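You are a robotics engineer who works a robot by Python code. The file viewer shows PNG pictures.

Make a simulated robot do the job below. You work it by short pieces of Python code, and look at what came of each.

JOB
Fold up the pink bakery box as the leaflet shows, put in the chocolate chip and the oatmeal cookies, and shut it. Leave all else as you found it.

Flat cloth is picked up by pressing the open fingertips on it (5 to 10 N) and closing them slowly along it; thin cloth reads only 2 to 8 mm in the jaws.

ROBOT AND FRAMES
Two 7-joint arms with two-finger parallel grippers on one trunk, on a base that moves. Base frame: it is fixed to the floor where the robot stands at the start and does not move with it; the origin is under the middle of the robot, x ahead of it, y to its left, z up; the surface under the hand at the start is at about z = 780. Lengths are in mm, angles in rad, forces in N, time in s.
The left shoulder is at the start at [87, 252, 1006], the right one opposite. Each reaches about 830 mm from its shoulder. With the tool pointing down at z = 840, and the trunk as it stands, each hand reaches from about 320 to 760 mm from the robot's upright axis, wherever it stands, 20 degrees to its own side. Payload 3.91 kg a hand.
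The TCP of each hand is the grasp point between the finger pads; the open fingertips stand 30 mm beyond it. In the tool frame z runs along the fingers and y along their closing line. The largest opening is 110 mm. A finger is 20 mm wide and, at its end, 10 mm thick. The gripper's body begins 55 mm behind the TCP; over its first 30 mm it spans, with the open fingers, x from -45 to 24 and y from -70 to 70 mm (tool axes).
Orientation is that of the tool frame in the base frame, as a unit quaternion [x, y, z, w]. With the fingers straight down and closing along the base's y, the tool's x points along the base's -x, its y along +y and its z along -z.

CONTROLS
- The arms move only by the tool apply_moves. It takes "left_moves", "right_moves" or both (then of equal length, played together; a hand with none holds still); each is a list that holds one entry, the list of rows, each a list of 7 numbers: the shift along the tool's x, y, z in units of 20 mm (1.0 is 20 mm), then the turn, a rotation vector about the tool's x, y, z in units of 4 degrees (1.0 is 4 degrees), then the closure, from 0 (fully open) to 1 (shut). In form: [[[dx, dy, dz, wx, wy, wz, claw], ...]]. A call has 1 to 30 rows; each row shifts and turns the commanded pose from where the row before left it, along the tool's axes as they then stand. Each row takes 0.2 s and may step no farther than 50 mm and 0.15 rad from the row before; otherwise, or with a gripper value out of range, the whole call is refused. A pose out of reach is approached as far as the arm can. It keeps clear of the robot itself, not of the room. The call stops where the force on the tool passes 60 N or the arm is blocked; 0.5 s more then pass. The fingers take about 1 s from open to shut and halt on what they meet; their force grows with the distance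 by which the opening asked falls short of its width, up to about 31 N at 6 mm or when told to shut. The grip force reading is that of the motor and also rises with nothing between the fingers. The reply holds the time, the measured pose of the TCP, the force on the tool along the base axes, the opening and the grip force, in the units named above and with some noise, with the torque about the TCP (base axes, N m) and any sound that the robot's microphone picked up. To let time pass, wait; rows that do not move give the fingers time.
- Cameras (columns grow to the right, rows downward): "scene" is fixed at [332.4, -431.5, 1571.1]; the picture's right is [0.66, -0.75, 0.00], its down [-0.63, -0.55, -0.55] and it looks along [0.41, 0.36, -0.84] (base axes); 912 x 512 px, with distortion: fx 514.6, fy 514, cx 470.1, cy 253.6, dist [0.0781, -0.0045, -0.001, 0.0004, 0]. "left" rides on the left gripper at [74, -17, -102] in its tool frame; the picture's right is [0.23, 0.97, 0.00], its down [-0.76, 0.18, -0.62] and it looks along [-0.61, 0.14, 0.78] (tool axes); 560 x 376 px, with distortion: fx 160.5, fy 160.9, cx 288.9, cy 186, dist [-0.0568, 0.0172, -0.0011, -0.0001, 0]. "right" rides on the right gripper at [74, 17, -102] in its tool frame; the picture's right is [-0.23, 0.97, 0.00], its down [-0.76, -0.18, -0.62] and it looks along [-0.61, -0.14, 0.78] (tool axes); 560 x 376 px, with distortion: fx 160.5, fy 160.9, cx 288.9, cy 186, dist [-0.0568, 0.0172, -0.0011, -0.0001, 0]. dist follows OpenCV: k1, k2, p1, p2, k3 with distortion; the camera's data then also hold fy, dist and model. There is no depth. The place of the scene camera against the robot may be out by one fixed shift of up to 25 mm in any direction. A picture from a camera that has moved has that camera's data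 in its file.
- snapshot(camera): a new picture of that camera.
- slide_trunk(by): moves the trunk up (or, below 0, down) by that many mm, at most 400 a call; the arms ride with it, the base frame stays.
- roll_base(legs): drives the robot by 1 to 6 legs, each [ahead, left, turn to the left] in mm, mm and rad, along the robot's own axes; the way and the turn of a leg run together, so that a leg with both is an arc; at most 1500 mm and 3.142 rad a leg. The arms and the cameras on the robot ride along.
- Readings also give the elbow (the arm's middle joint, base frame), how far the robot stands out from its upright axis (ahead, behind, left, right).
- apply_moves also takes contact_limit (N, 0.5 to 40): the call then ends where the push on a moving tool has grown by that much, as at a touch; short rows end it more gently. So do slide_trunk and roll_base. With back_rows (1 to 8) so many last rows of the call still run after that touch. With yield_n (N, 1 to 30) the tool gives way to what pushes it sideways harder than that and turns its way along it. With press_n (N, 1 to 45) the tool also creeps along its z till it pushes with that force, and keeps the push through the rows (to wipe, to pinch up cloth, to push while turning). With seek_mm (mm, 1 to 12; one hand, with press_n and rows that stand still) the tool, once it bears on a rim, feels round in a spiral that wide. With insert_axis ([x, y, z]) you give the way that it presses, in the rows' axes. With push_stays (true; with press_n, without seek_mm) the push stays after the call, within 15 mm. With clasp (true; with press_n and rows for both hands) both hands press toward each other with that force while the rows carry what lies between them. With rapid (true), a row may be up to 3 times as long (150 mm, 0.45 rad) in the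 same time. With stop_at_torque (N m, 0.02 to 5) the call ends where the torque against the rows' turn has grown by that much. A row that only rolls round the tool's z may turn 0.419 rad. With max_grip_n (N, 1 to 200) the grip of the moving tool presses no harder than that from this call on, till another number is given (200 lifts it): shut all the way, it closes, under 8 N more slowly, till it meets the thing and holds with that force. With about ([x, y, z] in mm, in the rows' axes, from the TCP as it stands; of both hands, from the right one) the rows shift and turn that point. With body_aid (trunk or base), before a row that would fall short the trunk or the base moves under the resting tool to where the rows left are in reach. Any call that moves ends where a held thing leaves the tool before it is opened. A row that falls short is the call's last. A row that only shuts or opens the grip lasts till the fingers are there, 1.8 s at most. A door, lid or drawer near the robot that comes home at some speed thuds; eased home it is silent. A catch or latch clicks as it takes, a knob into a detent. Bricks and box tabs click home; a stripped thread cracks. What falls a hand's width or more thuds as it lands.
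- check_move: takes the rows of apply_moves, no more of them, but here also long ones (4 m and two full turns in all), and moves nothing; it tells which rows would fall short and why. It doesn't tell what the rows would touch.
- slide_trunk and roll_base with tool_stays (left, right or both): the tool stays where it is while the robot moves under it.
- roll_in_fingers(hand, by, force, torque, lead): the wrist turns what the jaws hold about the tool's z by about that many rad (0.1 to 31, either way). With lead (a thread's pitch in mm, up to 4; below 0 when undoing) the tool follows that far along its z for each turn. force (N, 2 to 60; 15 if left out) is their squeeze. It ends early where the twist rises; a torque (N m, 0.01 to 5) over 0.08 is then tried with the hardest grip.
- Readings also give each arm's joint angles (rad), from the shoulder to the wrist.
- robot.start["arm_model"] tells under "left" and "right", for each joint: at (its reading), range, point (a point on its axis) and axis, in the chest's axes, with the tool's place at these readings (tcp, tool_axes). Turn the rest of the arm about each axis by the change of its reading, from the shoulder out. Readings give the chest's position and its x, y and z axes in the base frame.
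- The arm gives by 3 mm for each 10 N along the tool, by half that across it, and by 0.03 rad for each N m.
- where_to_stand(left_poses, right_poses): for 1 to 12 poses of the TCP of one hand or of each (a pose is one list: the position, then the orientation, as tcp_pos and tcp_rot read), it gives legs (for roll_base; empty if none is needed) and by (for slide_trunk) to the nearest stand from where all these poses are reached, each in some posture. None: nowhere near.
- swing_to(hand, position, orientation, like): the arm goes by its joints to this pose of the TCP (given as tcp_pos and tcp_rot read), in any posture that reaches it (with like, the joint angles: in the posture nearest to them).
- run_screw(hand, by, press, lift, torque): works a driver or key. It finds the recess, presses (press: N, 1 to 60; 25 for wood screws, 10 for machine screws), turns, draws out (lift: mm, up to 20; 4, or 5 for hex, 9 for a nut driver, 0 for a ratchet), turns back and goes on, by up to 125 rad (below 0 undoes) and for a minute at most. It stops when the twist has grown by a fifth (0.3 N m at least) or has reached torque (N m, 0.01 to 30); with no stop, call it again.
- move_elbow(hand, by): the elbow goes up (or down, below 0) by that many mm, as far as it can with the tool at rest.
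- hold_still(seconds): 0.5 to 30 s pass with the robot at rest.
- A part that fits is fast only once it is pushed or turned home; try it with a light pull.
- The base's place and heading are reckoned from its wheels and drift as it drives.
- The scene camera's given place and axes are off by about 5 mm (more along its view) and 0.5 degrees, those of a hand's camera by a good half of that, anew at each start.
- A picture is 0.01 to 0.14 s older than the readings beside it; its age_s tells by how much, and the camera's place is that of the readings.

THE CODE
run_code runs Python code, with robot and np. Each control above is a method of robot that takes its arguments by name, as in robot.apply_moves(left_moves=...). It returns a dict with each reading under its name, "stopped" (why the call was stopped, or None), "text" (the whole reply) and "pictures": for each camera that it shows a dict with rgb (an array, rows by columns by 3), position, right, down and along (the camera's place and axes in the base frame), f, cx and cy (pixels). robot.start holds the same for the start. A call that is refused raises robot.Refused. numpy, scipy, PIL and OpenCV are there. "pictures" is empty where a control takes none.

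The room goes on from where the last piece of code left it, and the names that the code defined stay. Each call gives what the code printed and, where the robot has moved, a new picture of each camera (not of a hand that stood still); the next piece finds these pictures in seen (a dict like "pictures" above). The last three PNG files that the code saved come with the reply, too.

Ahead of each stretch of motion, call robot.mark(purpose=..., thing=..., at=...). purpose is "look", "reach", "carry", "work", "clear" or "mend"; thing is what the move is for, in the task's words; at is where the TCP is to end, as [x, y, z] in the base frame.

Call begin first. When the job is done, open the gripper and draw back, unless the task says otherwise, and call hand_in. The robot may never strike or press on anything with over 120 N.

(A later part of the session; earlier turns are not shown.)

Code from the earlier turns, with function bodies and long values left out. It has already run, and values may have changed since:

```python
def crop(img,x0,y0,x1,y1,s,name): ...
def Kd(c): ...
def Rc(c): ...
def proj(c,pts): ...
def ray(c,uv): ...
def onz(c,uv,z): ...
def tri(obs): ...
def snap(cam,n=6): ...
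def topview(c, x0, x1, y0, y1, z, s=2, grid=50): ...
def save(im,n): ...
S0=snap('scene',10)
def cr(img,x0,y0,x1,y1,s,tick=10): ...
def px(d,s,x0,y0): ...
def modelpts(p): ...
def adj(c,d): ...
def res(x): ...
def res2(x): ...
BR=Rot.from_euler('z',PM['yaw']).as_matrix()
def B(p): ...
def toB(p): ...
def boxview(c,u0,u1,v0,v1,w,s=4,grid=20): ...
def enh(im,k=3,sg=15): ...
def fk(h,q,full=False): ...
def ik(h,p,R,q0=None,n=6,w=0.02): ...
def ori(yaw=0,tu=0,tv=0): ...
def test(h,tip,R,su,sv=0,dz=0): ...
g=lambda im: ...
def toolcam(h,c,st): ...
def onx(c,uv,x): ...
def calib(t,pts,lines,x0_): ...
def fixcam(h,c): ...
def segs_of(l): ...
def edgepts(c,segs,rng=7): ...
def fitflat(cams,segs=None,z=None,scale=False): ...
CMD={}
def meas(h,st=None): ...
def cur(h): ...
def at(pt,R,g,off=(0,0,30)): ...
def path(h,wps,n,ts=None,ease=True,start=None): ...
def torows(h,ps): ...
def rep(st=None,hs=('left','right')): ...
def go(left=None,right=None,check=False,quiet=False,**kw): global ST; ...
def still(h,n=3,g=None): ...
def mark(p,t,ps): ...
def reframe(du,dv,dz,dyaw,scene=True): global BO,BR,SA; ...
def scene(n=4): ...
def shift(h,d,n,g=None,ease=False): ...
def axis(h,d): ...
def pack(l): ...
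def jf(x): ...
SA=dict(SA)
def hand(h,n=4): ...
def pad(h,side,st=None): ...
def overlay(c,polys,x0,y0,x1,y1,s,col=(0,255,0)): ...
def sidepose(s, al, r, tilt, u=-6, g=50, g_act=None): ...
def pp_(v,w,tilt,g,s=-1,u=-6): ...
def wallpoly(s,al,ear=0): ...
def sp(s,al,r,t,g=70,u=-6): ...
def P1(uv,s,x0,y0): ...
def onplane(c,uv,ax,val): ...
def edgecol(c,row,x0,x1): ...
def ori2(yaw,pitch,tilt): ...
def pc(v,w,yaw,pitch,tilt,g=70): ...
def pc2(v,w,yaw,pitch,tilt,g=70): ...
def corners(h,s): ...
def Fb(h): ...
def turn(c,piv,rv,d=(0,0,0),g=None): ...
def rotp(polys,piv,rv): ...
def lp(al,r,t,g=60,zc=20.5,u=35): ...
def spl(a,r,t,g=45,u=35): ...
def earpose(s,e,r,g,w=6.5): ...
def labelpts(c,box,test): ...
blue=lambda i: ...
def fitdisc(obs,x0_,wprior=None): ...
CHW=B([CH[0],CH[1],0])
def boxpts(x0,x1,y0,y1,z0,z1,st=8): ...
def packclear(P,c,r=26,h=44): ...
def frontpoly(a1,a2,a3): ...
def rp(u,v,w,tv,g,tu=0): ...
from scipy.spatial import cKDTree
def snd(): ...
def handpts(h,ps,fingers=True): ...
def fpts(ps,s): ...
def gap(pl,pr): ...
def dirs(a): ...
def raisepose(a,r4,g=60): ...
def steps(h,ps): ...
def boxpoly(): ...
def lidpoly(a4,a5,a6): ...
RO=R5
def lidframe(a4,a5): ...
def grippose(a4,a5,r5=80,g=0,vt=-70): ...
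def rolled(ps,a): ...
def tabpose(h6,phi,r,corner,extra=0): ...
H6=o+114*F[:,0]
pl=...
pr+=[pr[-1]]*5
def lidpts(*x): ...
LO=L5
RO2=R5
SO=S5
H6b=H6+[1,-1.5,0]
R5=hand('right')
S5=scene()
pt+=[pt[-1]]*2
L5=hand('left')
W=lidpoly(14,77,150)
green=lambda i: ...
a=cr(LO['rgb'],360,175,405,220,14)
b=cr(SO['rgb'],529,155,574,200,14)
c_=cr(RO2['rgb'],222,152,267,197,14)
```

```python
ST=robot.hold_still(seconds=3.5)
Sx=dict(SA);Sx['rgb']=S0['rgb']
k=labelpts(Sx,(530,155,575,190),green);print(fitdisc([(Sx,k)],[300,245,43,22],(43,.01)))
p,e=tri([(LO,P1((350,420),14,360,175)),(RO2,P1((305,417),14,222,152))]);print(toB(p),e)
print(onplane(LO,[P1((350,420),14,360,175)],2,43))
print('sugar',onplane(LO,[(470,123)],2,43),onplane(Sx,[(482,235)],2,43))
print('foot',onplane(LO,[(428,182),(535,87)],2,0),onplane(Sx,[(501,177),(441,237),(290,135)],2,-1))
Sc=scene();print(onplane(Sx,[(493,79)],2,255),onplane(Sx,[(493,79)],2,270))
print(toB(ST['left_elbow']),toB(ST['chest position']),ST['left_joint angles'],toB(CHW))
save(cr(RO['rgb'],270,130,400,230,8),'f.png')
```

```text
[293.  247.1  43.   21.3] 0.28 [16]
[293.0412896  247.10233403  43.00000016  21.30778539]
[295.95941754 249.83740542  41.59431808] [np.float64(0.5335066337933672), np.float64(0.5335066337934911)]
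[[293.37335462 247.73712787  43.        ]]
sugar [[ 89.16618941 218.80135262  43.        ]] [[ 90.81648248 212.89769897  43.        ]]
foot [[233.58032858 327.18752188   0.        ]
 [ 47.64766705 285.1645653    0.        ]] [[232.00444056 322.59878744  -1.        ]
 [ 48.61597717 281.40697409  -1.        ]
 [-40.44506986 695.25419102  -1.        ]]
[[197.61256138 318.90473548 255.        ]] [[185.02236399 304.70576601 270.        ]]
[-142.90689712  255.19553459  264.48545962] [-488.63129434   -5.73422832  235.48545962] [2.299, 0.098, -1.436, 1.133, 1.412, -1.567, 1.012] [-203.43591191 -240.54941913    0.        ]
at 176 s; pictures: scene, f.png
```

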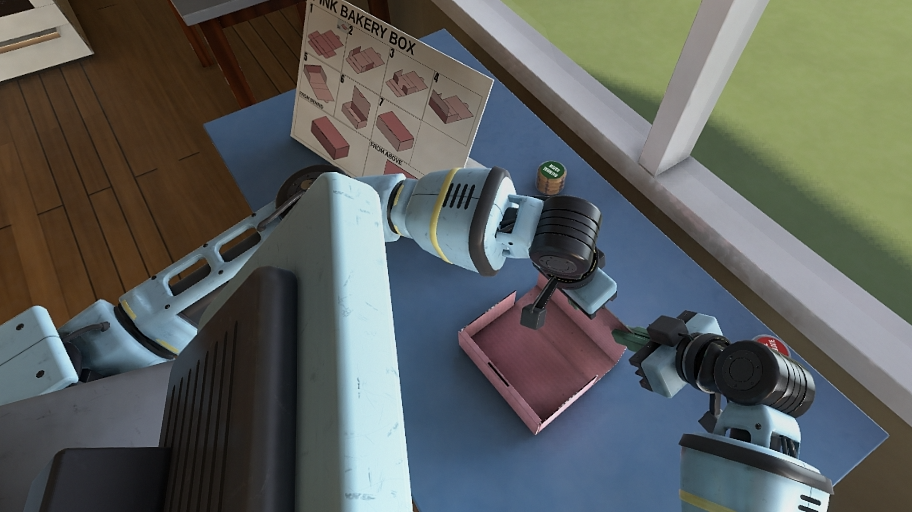

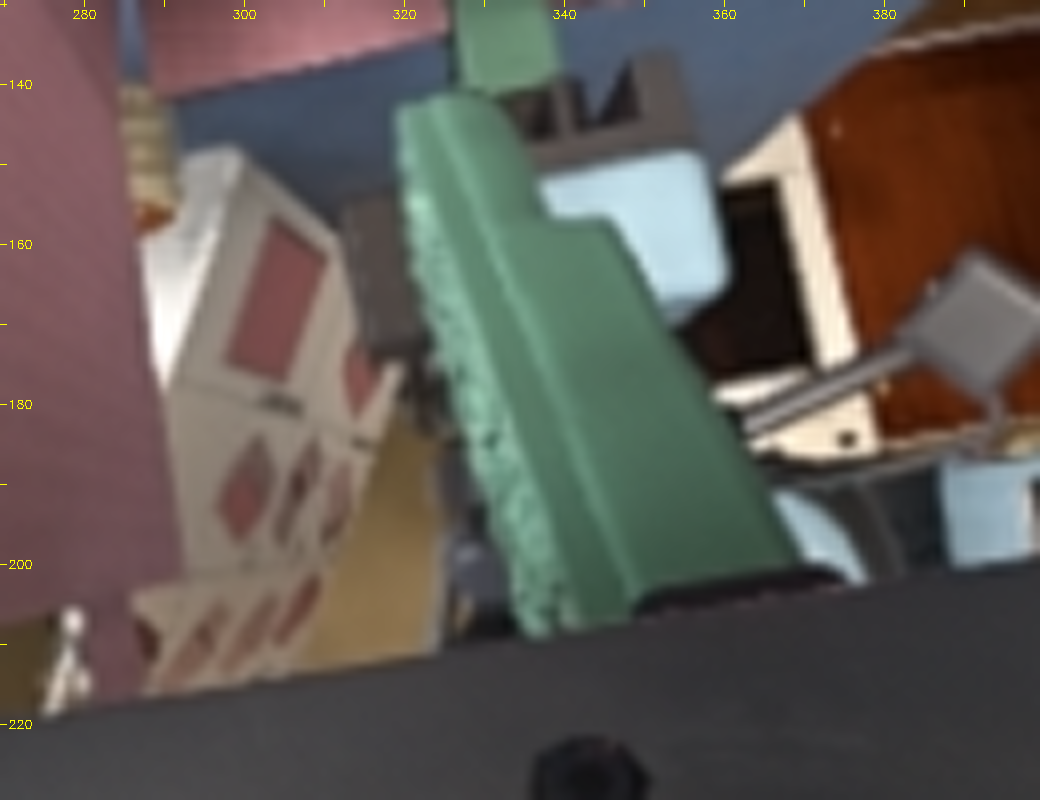

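```python
OATW=B([294,248,0]);SUG=np.array([90,217.]);SUGW=B([90,217,0]);LEAFW=B([[48,284,0],[195,316,258],[-40,695,0]])
def leafpts():
    a,b,c=toB(LEAFW);return np.array([a+s*(b-a)+t*(c-a) for s in np.linspace(0,1,40) for t in np.linspace(0,1,50)])
def armclear(st=None):
    st=st or ST;C=np.array(st['chest position']);A=np.array(st['chest axes']).T
    P=toB(C+fk('left',st['left_joint angles'],True)[2]@A.T);L=np.vstack([np.linspace(P[1],P[3],20),np.linspace(P[3],P[5],20)])
    return cKDTree(leafpts()).query(L)[0].min()
CMD['left']=meas('left');CMD['right']=meas('right')
ch=toB(CHW);c=cur('right')
pr=[c,c,(c[0],c[1],14),(c[0],c[1],34),(c[0]+[0,-5,3],c[1],50)]
pr+=path('right',[(c[0]+[-2,-45,12],c[1],60),at([-30,-195,110],ori(48,0,24),72),at([ch[0]+12,ch[1],72],ori(4,0,2),80),at([ch[0],ch[1],50],ori(0,0,0),80)],24,start=pr[-1],ts=[3,11.5,20,23])
c=cur('left');RG=ori2(28,32,0)
pl=path('left',[(c[0]+[-14,0,8],c[1],0),(c[0]+[-36,8,30],c[1],10),at([30,170,130],ori2(18,26,0),80)],18,ts=[3,6,18]);pl+=[pl[-1]]*11
print(steps('right',pr),steps('left',pl),min(gap(pl,pr)),armclear(),cKDTree(leafpts()).query(handpts('left',pl[-1]))[0].min())
if 'every' in go(pl,pr,check=True) and 'every' in go(right=pr[4::3]+[at([ch[0],ch[1],6],ori(0,0,0),80)],check=True):
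    mark('reach','chocolate chip cookies',pr);go(pl,pr);snd()
    R5=hand('right');L5=hand('left');S5=scene()
    def circ(c,r,w): return [[(c[0]+r*np.cos(a),c[1]+r*np.sin(a),w) for a in np.linspace(0,6.283,9)]]
    W=lidpoly(14,77,90)+boxpoly()
    save(np.hstack([overlay(L5,W,20,0,280,230,4),overlay(R5,circ(ch,22,43),210,0,370,230,4)]),'f.png');save(overlay(S5,W,440,230,660,450,5),'g.png')
```

```text
(np.float64(30.5), np.float64(0.132)) (np.float64(18.7), np.float64(0.044)) 33 286.01958477465723 115.44917252998842
every row is in reach
every row is in reach
t 182.1 stopped: None ["left joints allow a turn about the tool's z of: [4.538, -1.571]", "right joints allow a turn about the tool's z of: [1.571, -4.363]"]
  left tip [ 27.1 170.  128.6] err [-2.9 -0.1 -1.5] [ 0.003 -0.002  0.001] F [ 0.1 -0.2  0.4] T [-0.02  0.01 -0.03] g 80.1 0.1
  right tip [-203.4 -240.    50.1] err [0.1 0.5 0.1] [0.002 0.002 0.001] F [-0.8 -0.2  0.6] T [ 0.   -0.02  0.02] g 78.9 0.0
sound: []
at 182 s; pictures: scene, right, left, f.png, g.png
```

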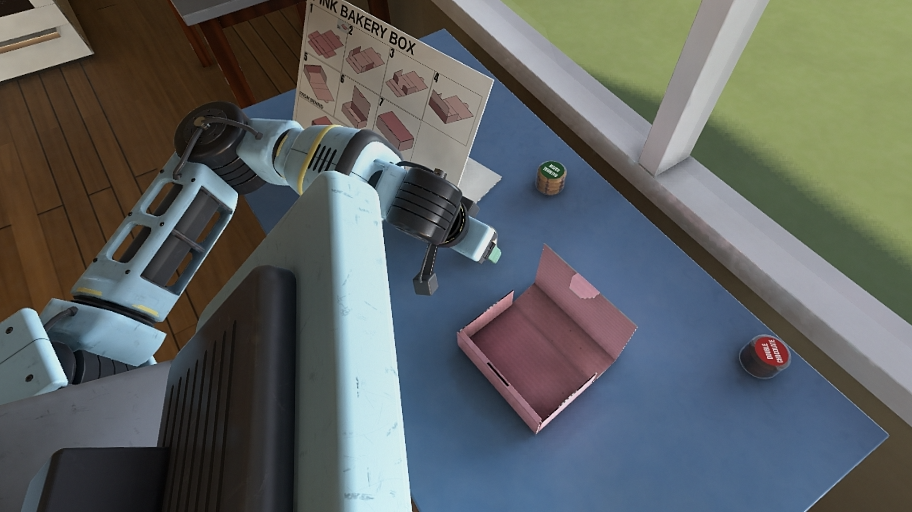

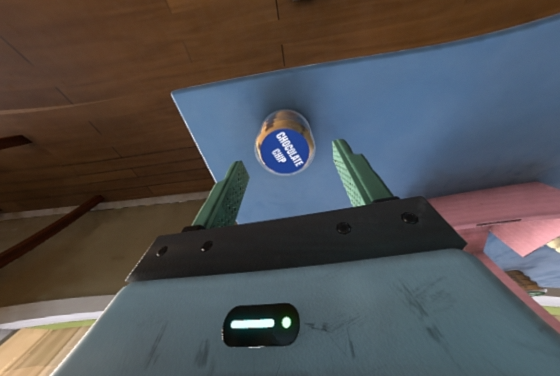

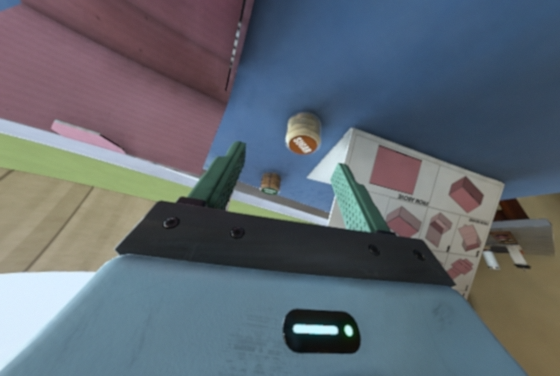

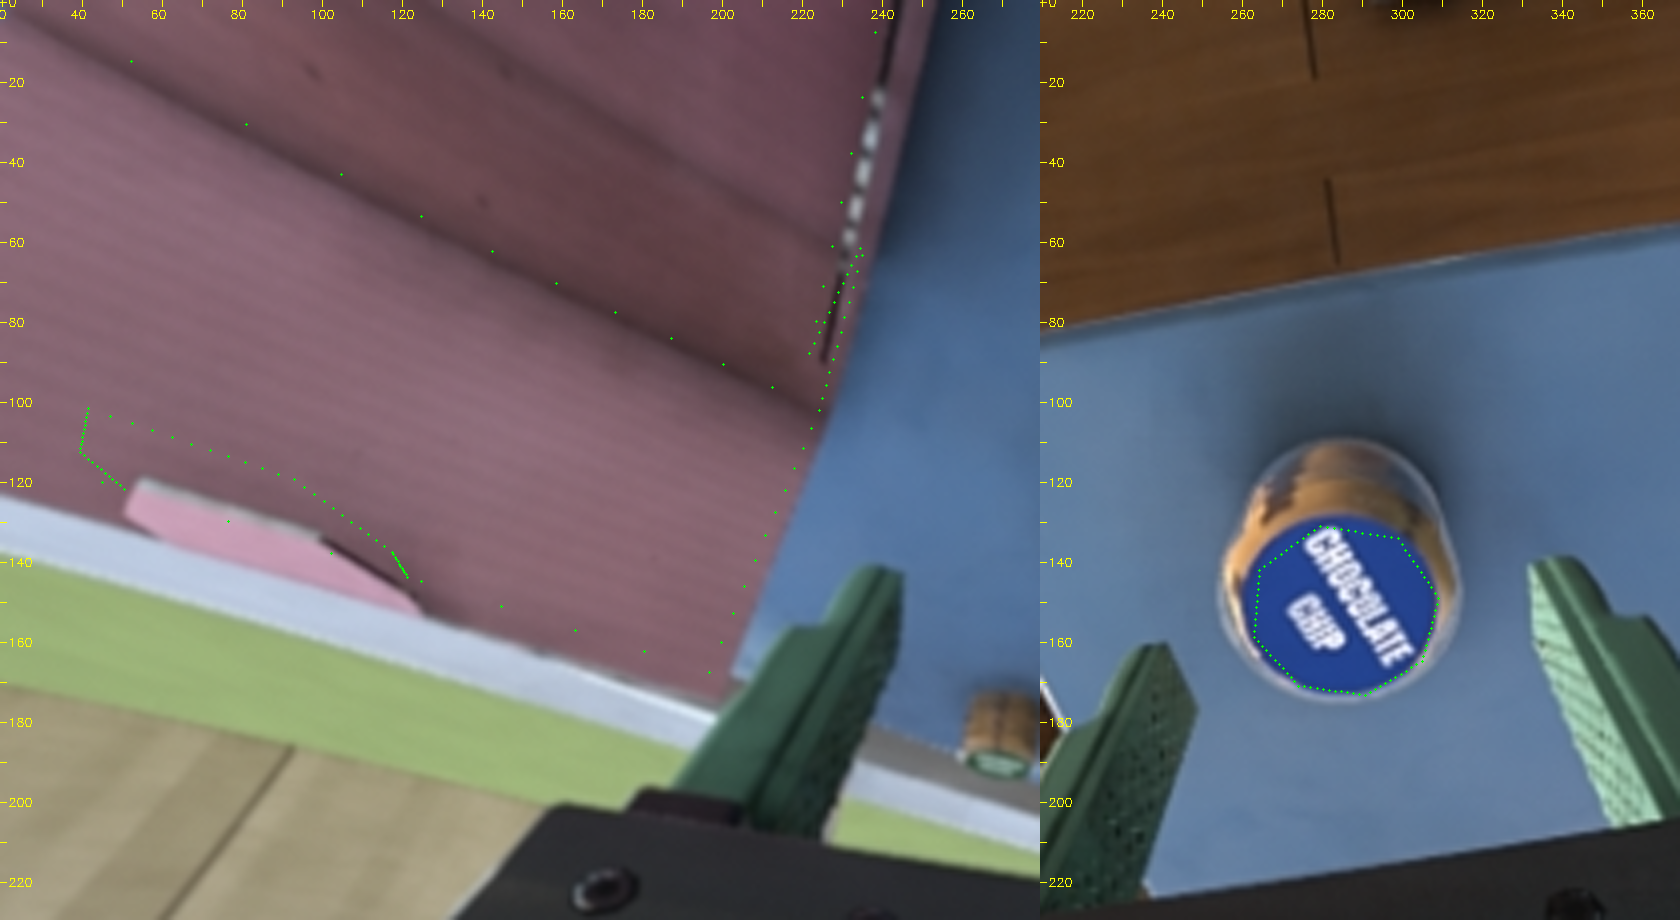

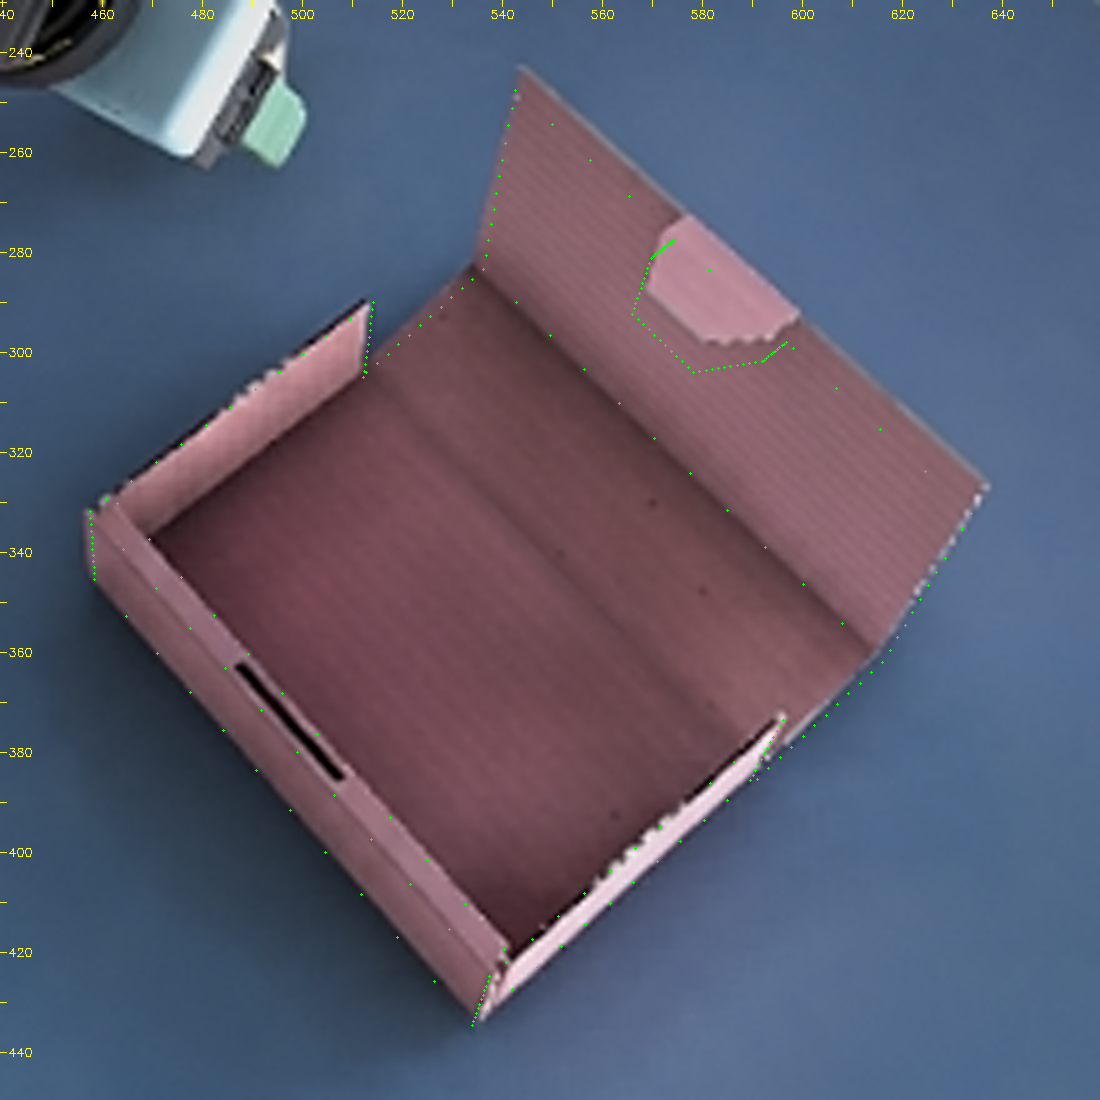

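```python
import inspect
S=scene(); save(S['rgb'],'s.png')
Hr=hand('right'); save(Hr['rgb'],'hr.png')
```

```text
at 182 s; pictures: s.png, hr.png
```

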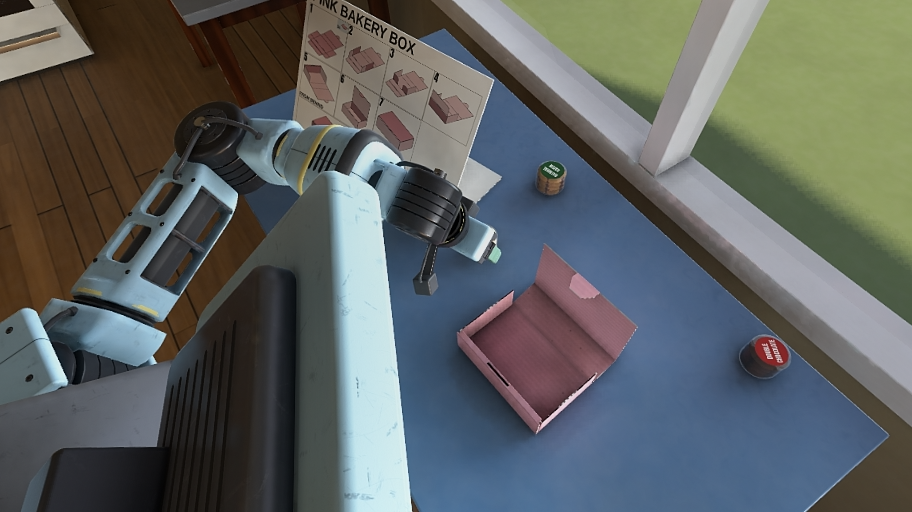

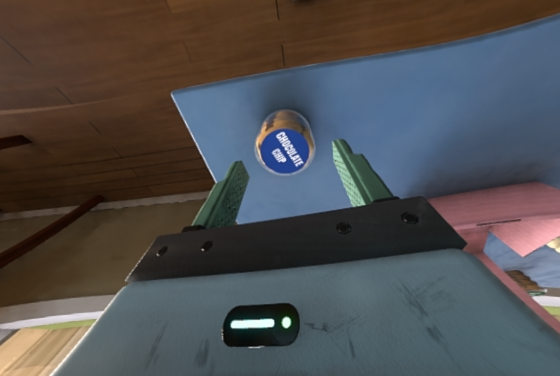

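```python
print(toB(CHW),toB(OATW),cur('right'))
R=ori(0,0,0)
for g in (52,66):
    P=handpts('right',at([3,-36,14],R,g)); m=P[:,2]<54; print(g,P[m].min(0).round(1),P[m].max(0).round(1))
k=labelpts(Hr,(240,100,330,190),blue)
x=fitdisc([(Hr,k)],[-204,-240,43,20],(43,0.01))
save(overlay(Hr,circ(x,26,43)+circ(x,26,-1.5),200,70,380,230,5),'o.png')
```

```text
[-203.43591191 -240.54941913    0.        ] [294. 248.   0.] (array([-203.43591191, -240.54941913,   80.        ]), array([[-1.,  0.,  0.],
       [-0.,  1.,  0.],
       [ 0.,  0., -1.]]), np.float64(80.0))
52 [ -7. -77.  14.] [13.  5. 49.]
66 [ -7. -84.  14.] [13. 12. 49.]
[-204.9 -241.3   43.    21.7] 0.23 [28]
at 182 s; pictures: o.png
```

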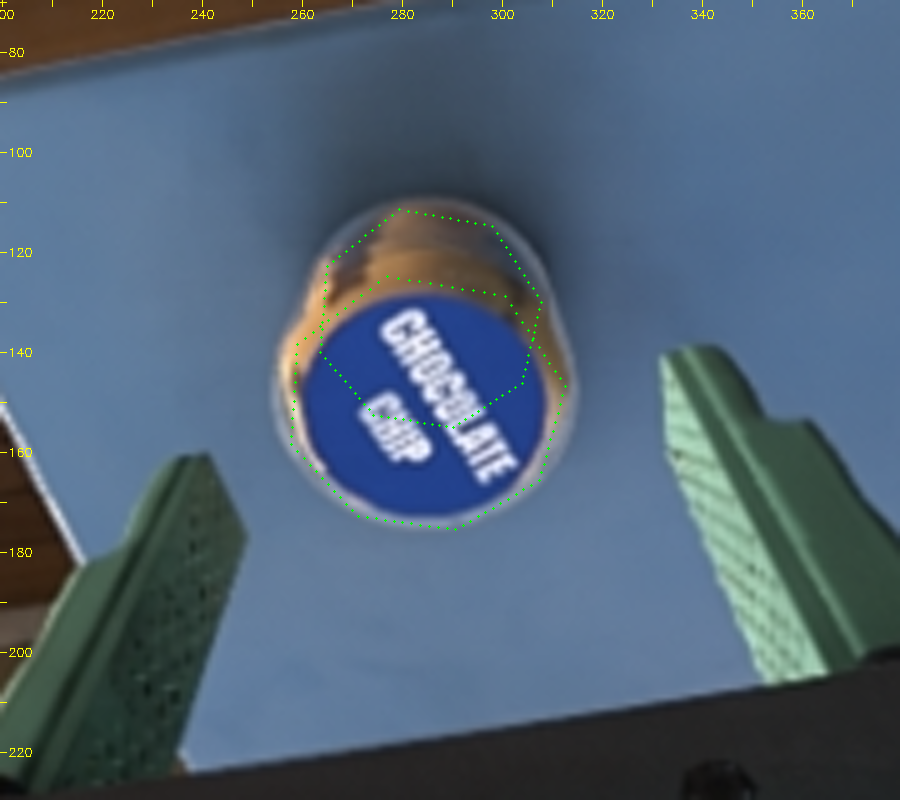

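```python
ps=path('right',[at([-204.3,-241,16],R,78)],4)
mark('reach','chocolate chip cookies',ps)
ps+= [(ps[-1][0],R,0)]+[(ps[-1][0],R,0)]
go(right=ps,max_grip_n=12)
```

```text
t 185.0 stopped: None ["right joints allow a turn about the tool's z of: [1.571, -4.363]"]
  left tip [ 27.1 170.1 128.5] err [-2.9  0.  -1.6] [ 0.003 -0.002  0.001] F [-0.4  0.4 -0.1] T [-0.01 -0.   -0.01] g 80.1 0.1
  right tip [-204.3 -238.2   14.6] err [ 0.   2.8 -1.4] [0.002 0.002 0.003] F [-0.5  0.3  0.9] T [ 0.03  0.01 -0.01] g 56.9 11.6
at 185 s; pictures: scene, right
```

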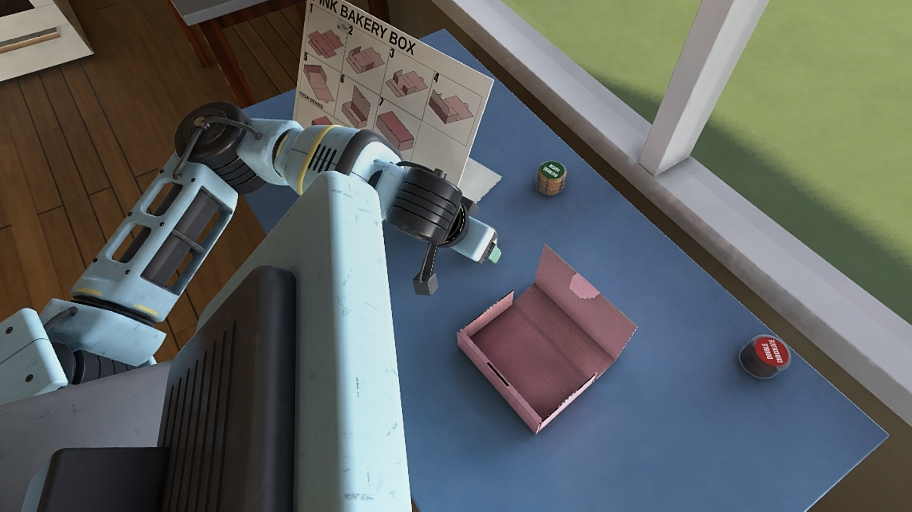

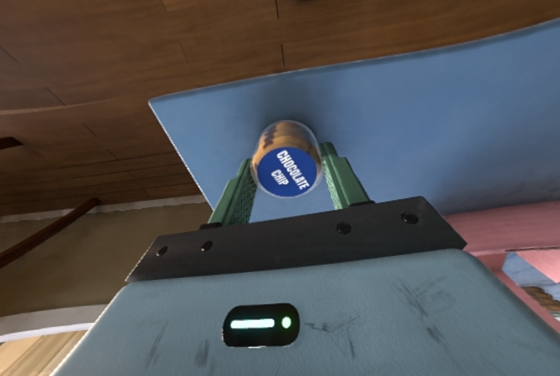

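```python
ps=path('right',[at([-200,-236,60],R,0),at([-130,-165,100],R,0),at([-25,-58,98],R,0),at([4,-36,76],R,0)],13)
print(steps('right',ps),gap([cur('left')]*len(ps),ps))
t=go(right=ps+path('right',[at([4,-36,16],R,0)],3,start=ps[-1]),check=True)
if 'short' not in t or 'no row' in t.lower():
    mark('carry','chocolate chip cookies',[at([4,-36,17],R,0)]); go(right=ps)
```

```text
(np.float64(38.8), np.float64(0.0)) [257, 252, 245, 227, 200, 173, 145, 116, 92, 72, 58, 50, 46]
every row is in reach
t 188.1 stopped: None ["right joints allow a turn about the tool's z of: [1.745, -4.189]"]
  left tip [ 27.1 170.1 128.6] err [-2.9  0.  -1.5] [ 0.003 -0.002  0.001] F [ 0.2 -0.3  0.4] T [-0.02  0.02  0.02] g 80.1 0.0
  right tip [  4.5 -34.8  77. ] err [0.6 1.2 1. ] [0.002 0.002 0.003] F [-0.   0.1 -0.7] T [0.03 0.02 0.02] g 56.9 11.3
at 188 s; pictures: scene, right
```

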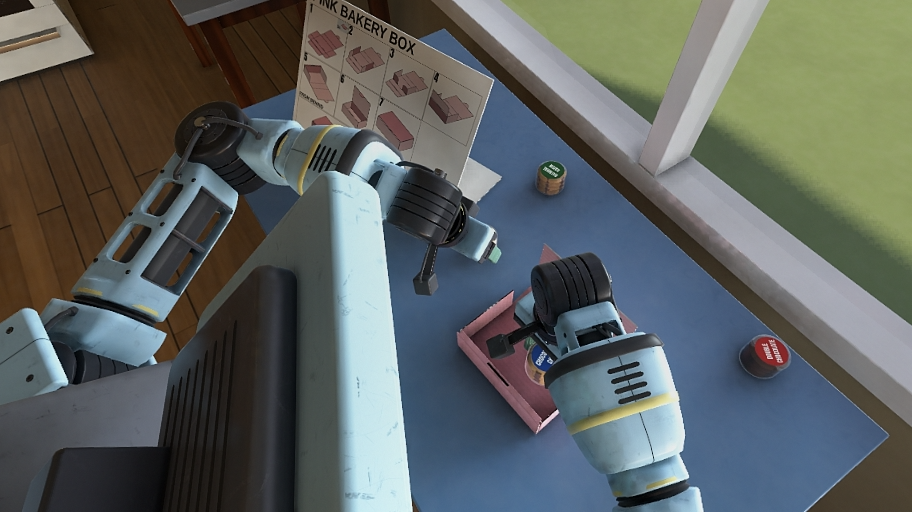

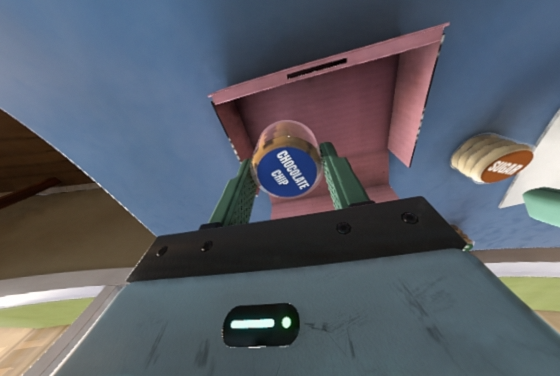

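```python
Hs1=hand('right',8)
slot=[[(-57.3,-23,53),(-57.3,23,53),(-54,23,53),(-54,-23,53),(-57.3,-23,53)]]
save(overlay(Hs1,boxpoly()+slot,190,10,470,210,4),'o.png')
save(overlay(Hs1,slot,270,40,370,100,10),'o2.png')
```

```text
at 188 s; pictures: o.png, o2.png
```

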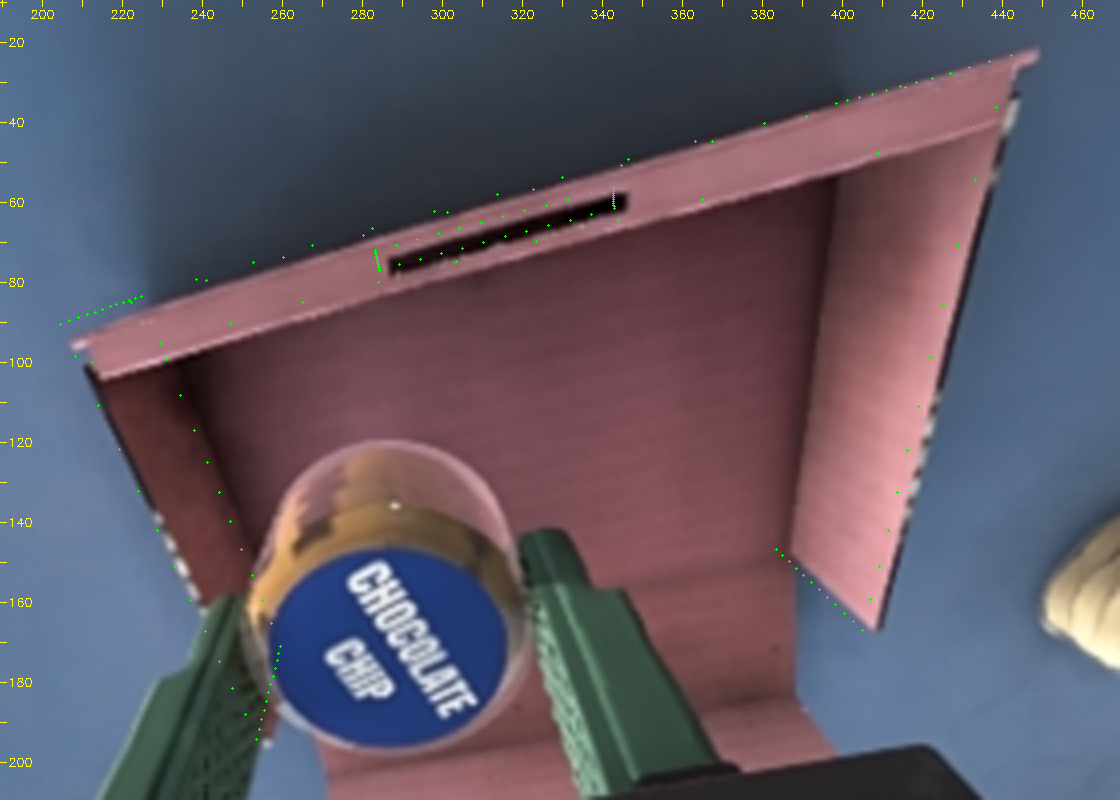

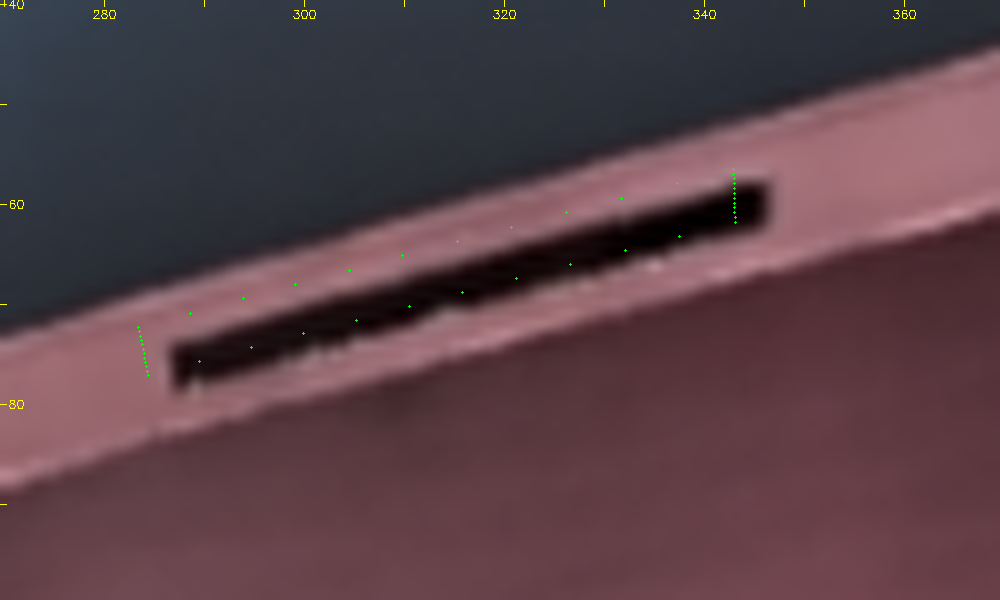

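```python
ps=path('right',[at([6,-36.5,15.5],R,0)],5)
go(right=ps)
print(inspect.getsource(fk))
am=robot.start['arm_model']['right']
print(am if not isinstance(am,dict) else {k:(v if k!='joints' else [(j['range'],j['point'],j['axis']) for j in v]) for k,v in am.items()})
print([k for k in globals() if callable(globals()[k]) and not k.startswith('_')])
print(ST['text'])
```

```text
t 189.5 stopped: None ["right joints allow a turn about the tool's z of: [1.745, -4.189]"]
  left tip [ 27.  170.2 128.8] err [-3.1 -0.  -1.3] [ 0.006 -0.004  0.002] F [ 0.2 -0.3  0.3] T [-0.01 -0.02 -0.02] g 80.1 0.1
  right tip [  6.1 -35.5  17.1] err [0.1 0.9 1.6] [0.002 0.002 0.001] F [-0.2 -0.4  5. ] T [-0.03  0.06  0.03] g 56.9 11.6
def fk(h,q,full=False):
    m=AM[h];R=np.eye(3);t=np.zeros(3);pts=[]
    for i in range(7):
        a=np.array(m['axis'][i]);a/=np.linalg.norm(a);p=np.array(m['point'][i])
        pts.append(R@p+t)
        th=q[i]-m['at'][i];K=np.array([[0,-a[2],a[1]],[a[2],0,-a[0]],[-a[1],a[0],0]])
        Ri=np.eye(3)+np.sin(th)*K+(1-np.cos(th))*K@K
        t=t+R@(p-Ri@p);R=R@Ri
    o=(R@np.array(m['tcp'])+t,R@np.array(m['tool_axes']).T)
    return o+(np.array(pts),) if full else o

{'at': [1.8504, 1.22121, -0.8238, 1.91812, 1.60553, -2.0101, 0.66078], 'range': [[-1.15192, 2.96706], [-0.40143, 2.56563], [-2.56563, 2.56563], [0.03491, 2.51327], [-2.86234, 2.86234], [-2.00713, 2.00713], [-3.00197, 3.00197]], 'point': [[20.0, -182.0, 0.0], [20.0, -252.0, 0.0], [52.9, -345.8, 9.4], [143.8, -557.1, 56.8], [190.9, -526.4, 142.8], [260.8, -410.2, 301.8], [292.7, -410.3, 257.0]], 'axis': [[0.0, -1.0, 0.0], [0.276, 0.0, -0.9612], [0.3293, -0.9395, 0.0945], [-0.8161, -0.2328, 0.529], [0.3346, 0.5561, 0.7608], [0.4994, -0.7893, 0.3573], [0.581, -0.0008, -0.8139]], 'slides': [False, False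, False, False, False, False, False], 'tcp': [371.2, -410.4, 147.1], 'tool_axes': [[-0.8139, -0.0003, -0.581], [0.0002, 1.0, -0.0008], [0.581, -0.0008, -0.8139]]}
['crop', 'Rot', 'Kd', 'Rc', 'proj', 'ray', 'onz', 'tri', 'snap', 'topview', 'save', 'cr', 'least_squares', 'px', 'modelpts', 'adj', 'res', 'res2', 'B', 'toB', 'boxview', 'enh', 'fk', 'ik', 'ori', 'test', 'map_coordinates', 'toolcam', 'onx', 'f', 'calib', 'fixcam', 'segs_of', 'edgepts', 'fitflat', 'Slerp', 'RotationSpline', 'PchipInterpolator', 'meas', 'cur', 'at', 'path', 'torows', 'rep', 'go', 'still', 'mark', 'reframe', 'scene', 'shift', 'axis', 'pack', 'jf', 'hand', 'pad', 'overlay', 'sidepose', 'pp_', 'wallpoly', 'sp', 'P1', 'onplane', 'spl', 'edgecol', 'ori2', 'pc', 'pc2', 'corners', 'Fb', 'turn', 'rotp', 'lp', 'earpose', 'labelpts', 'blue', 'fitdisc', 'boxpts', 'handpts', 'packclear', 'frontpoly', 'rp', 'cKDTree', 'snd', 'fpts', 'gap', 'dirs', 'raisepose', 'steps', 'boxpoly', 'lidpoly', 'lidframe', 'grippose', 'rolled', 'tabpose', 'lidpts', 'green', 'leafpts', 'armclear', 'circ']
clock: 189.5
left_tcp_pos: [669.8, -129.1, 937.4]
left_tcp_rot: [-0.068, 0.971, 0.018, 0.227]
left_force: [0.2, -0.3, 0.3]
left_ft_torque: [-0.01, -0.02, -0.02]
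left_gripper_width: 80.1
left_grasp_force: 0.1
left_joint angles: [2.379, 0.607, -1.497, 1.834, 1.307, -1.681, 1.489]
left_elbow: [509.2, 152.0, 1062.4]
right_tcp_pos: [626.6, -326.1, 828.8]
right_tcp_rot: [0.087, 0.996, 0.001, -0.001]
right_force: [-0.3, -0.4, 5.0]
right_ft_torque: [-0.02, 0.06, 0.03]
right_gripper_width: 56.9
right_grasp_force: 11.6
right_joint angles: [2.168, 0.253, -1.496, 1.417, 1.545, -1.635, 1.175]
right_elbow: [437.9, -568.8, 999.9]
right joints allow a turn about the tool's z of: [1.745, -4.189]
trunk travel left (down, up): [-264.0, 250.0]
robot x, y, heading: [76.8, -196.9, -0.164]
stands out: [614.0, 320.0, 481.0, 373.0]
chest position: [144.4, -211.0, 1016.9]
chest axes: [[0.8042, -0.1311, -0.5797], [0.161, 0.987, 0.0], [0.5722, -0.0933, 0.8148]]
at 190 s; pictures: scene, right
```

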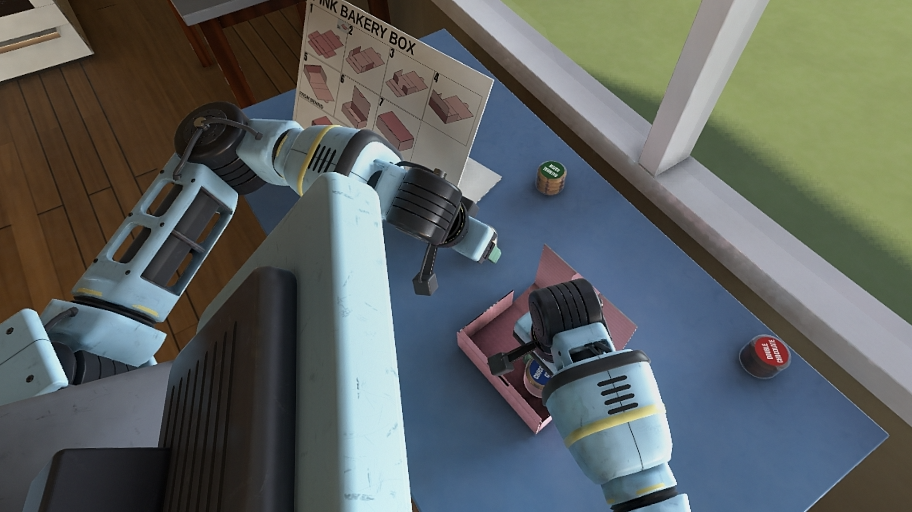

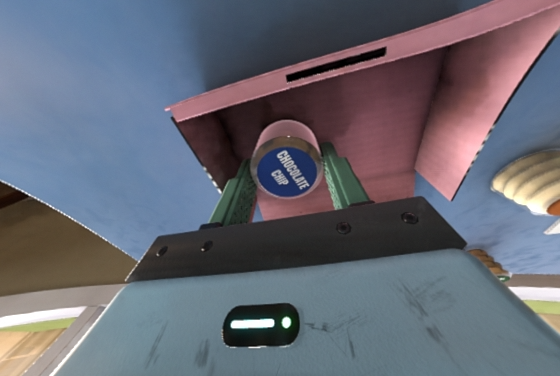

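```python
Hs2=hand('right',8)
def tipc(ps):
    p,R,g=ps
    return {n:(p+R@[x,y,30]).round(1) for n,(x,y) in dict(lo_pad_f=(9.5,-g/2),lo_out_f=(9.5,-g/2-10),up_pad_f=(9.5,g/2),up_out_f=(9.5,g/2+10),up_pad_r=(-9.5,g/2)).items()}
for yaw,tu,tv,g in [(41,0,40,45),(35,0,40,50),(35,-6,38,50),(30,-5,35,60),(30,0,40,55)]:
    Rc_=ori(yaw,tu,tv)
    p0=at([112,-45,52],Rc_,g,(9.5,g/2+10,30))
    p1=at([60.5,-62,30],Rc_,g,(9.5,-g/2,30))
    H0=handpts('right',p0,False)
    print((yaw,tu,tv,g),'lid clr',cKDTree(lidpts(20,69,90)).query(H0)[0].min().round(1),'low',H0[:,2].min().round(1)); print('  ',tipc(p0)); print('  ',tipc(p1))
    go(right=[p0,p1],check=True)
```

```text
(41, 0, 40, 45) lid clr 1.6 low 61.3
   {'lo_pad_f': array([148.1, -76.8,  25.3]), 'lo_out_f': array([154.6, -82.6,  20.5]), 'up_pad_f': array([118.6, -50.8,  47.1]), 'up_out_f': array([112., -45.,  52.]), 'up_pad_r': array([132.9, -41.2,  55.2])}
   {'lo_pad_f': array([ 60.5, -62. ,  30. ]), 'lo_out_f': array([ 67.1, -67.8,  25.1]), 'up_pad_f': array([ 31. , -36. ,  51.8]), 'up_out_f': array([ 24.4, -30.2,  56.7]), 'up_pad_r': array([ 45.3, -26.4,  59.8])}
every row is in reach
(35, 0, 40, 50) lid clr 2.4 low 56.5
   {'lo_pad_f': array([146.4, -82.7,  20.4]), 'lo_out_f': array([152.2, -88.9,  15.1]), 'up_pad_f': array([117.7, -51.3,  46.7]), 'up_out_f': array([112., -45.,  52.]), 'up_pad_r': array([133.3, -42.9,  53.7])}
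   {'lo_pad_f': array([ 60.5, -62. ,  30. ]), 'lo_out_f': array([ 66.2, -68.3,  24.7]), 'up_pad_f': array([ 31.8, -30.6,  56.3]), 'up_out_f': array([ 26.1, -24.3,  61.6]), 'up_pad_r': array([ 47.4, -22.3,  63.3])}
every row is in reach
(35, -6, 38, 50) lid clr 2.2 low 55.9
   {'lo_pad_f': array([144.6, -82.6,  18.5]), 'lo_out_f': array([150. , -88.9,  12.9]), 'up_pad_f': array([117.4, -51.3,  46.4]), 'up_out_f': array([112., -45.,  52.]), 'up_pad_r': array([133.3, -42.2,  51.6])}
   {'lo_pad_f': array([ 60.5, -62. ,  30. ]), 'lo_out_f': array([ 65.9, -68.3,  24.4]), 'up_pad_f': array([ 33.3, -30.7,  58. ]), 'up_out_f': array([ 27.9, -24.4,  63.5]), 'up_pad_r': array([ 49.2, -21.6,  63.1])}
every row is in reach
(30, -5, 35, 60) lid clr 2.0 low 59.1
   {'lo_pad_f': array([145.3, -93.8,  14.4]), 'lo_out_f': array([ 150.1, -100.7,    9. ]), 'up_pad_f': array([116.8, -52. ,  46.6]), 'up_out_f': array([112., -45.,  52.]), 'up_pad_r': array([133.4, -43.8,  50.7])}
   {'lo_pad_f': array([ 60.5, -62. ,  30. ]), 'lo_out_f': array([ 65.3, -69. ,  24.6]), 'up_pad_f': array([ 32. , -20.2,  62.2]), 'up_out_f': array([ 27.2, -13.2,  67.6]), 'up_pad_r': array([ 48.6, -12. ,  66.3])}
every row is in reach
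(30, 0, 40, 55) lid clr 2.6 low 52.6
   {'lo_pad_f': array([144.5, -88.1,  15.8]), 'lo_out_f': array([149.5, -94.8,  10.2]), 'up_pad_f': array([117. , -51.6,  46.4]), 'up_out_f': array([112., -45.,  52.]), 'up_pad_r': array([133.5, -44.4,  52.5])}
   {'lo_pad_f': array([ 60.5, -62. ,  30. ]), 'lo_out_f': array([ 65.5, -68.6,  24.4]), 'up_pad_f': array([ 33. , -25.5,  60.6]), 'up_out_f': array([ 28. , -18.9,  66.2]), 'up_pad_r': array([ 49.5, -18.2,  66.7])}
every row is in reach
at 190 s; pictures: scene
```

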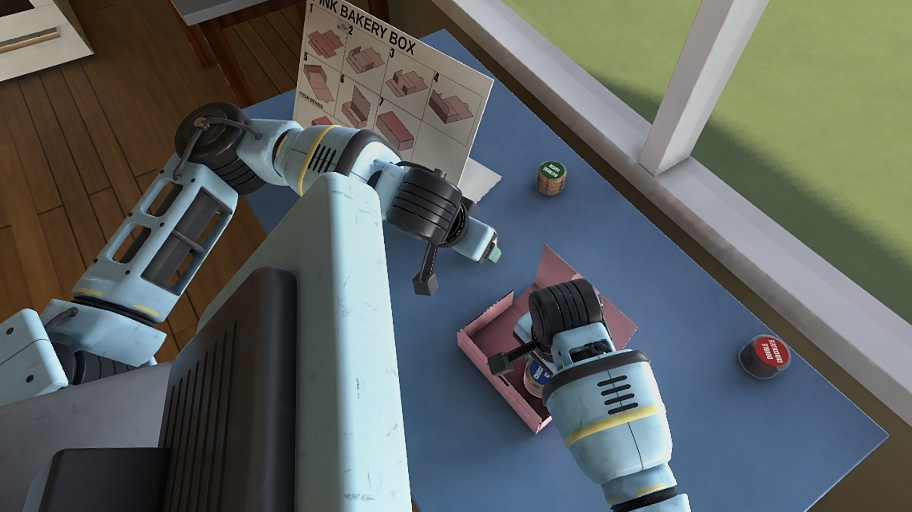

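```python
for yaw,tu,tv,g,v0,w0 in [(41,0,40,45,-45,52),(41,0,45,42,-45,55),(41,-10,42,45,-45,55),(41,-15,42,45,-45,55),(41,-20,42,45,-45,55),(30,-10,42,45,-45,55),(38,-8,45,42,-45,58),(20,-8,42,45,-45,55)]:
    Rc_=ori(yaw,tu,tv)
    p0=at([112,v0,w0],Rc_,g,(9.5,g/2+10,30))
    H0=handpts('right',p0,False); m=(H0[:,1]>-91)&(H0[:,2]<134)
    print((yaw,tu,tv,g),'lid clr',cKDTree(lidpts(20,69,90)).query(H0)[0].min().round(1),'pen',H0[m][H0[m][:,0].argmin()].round(0),'low',handpts('right',p0)[:,2].min().round(1))
    C=np.array(ST['chest position']);A=np.array(ST['chest axes']).T
    for du in (0,70):
        q,e,mg=ik('right',A.T@(B(p0[0]-[du,0,0])-C),A.T@BR@Rc_,ST['right_joint angles']);print('    ',du,q.round(2),round(e,1),round(mg,2))
```

```text
(41, 0, 40, 45) lid clr 1.6 pen [ 76. -85. 129.] low 20.3
     0 [ 2.01  0.27 -1.14  0.8   1.8  -1.38 -0.25] 0.0 0.62
     70 [ 1.93  0.5  -1.17  1.32  1.78 -1.29  0.02] 0.0 0.72
(41, 0, 45, 42) lid clr 1.5 pen [ 82. -87. 133.] low 21.7
     0 [ 1.96  0.29 -1.07  0.82  1.81 -1.37 -0.28] 0.0 0.63
     70 [ 1.86  0.51 -1.09  1.33  1.8  -1.27 -0.01] 0.0 0.74
(41, -10, 42, 45) lid clr 3.5 pen [103. -89. 133.] low 15.4
     0 [ 2.1   0.02 -1.07  0.21  1.81 -1.61 -0.51] 2.1 0.17
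     70 [ 1.95  0.41 -1.18  1.11  1.93 -1.42 -0.08] 0.0 0.59
(41, -15, 42, 45) lid clr 2.3 pen [111. -90. 133.] low 12.4
     0 [ 2.1   0.01 -1.11  0.19  1.87 -1.64 -0.49] 14.0 0.16
     70 [ 1.97  0.36 -1.2   0.99  1.99 -1.49 -0.12] 0.0 0.51
(41, -20, 42, 45) lid clr 4.1 pen [118. -90. 133.] low 9.5
     0 [ 2.1   0.01 -1.14  0.19  1.91 -1.67 -0.47] 25.7 0.15
     70 [ 1.99  0.3  -1.23  0.85  2.06 -1.58 -0.17] 0.0 0.43
(30, -10, 42, 45) lid clr 2.1 pen [100. -90. 133.] low 12.3
     0 [ 2.08  0.08 -1.11  0.34  1.87 -1.59 -0.27] 0.1 0.3
     70 [ 1.94  0.43 -1.18  1.14  1.93 -1.41  0.12] 0.0 0.59
(38, -8, 45, 42) lid clr 1.1 pen [131. -88. 133.] low 18.6
     0 [ 2.04  0.14 -1.09  0.47  1.88 -1.54 -0.36] 0.0 0.44
     70 [ 1.9   0.44 -1.12  1.17  1.91 -1.38 -0.02] 0.0 0.62
(20, -8, 42, 45) lid clr 2.4 pen [111. -89. 131.] low 11.4
     0 [ 2.03  0.2  -1.15  0.59  1.9  -1.52  0.02] 0.0 0.49
     70 [ 1.92  0.47 -1.17  1.21  1.9  -1.38  0.32] 0.0 0.63
at 190 s; pictures: none, as the robot has not moved
```

```python
def lowtip(pt,yaw,tu,tv=39,g=60): return at(pt,ori(yaw,tu,tv),g,(9.5,-g/2,30))
def boxcloud(): return np.vstack([boxpts(-60,-50,-90,90,0,53,4),boxpts(-54,57,-91,-88,0,53,4),boxpts(-54,57,88,91,0,53,4)])
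c=cur('right');c1=(c[0]+[0,0,1],c[1],67)
p1=[c1,c1]
p2=path('right',[at([6,-36.5,62],R,67),at([12,-62,88],ori(0,-2,8),66),at([38,-125,88],ori(0,-7,27),62),lowtip([65,-180,50],0,-10)],12,start=c1)
print(steps('right',p1+p2))
T1=cKDTree(boxcloud()+[1,2,0]);T2=cKDTree(lidpts(20,69,90))
print([(round(T1.query(handpts('right',p))[0].min()),round(T2.query(handpts('right',p))[0].min()),round(packclear(handpts('right',p),np.array([6,-36.5]),29))) for p in p2])
t=go(right=p1+p2,check=True)
if t.startswith('every'):
    mark('clear','chocolate chip cookies',p2); go(right=p1+p2)
```

```text
(np.float64(26.8), np.float64(0.111))
[(2, 22, 5), (6, 34, 5), (8, 35, 15), (20, 43, 32), (31, 53, 48), (36, 58, 52), (47, 55, 57), (48, 58, 68), (51, 53, 77), (53, 46, 84), (55, 42, 90), (56, 41, 94)]
every row is in reach
t 192.8 stopped: None ["right joints allow a turn about the tool's z of: [2.618, -3.491]"]
  left tip [ 27.1 170.1 128.6] err [-2.9  0.  -1.5] [ 0.004 -0.002 -0.003] F [-0.6  0.6  0.1] T [-0.01  0.01  0.  ] g 80.1 0.0
  right tip [  75.9 -155.7   66.1] err [-0.1  0.4 -1.2] [ 0.001 -0.001  0.004] F [-0.3 -1.   0.8] T [ 0.02 -0.03  0.02] g 61.3 0.0
at 193 s; pictures: scene, right
```

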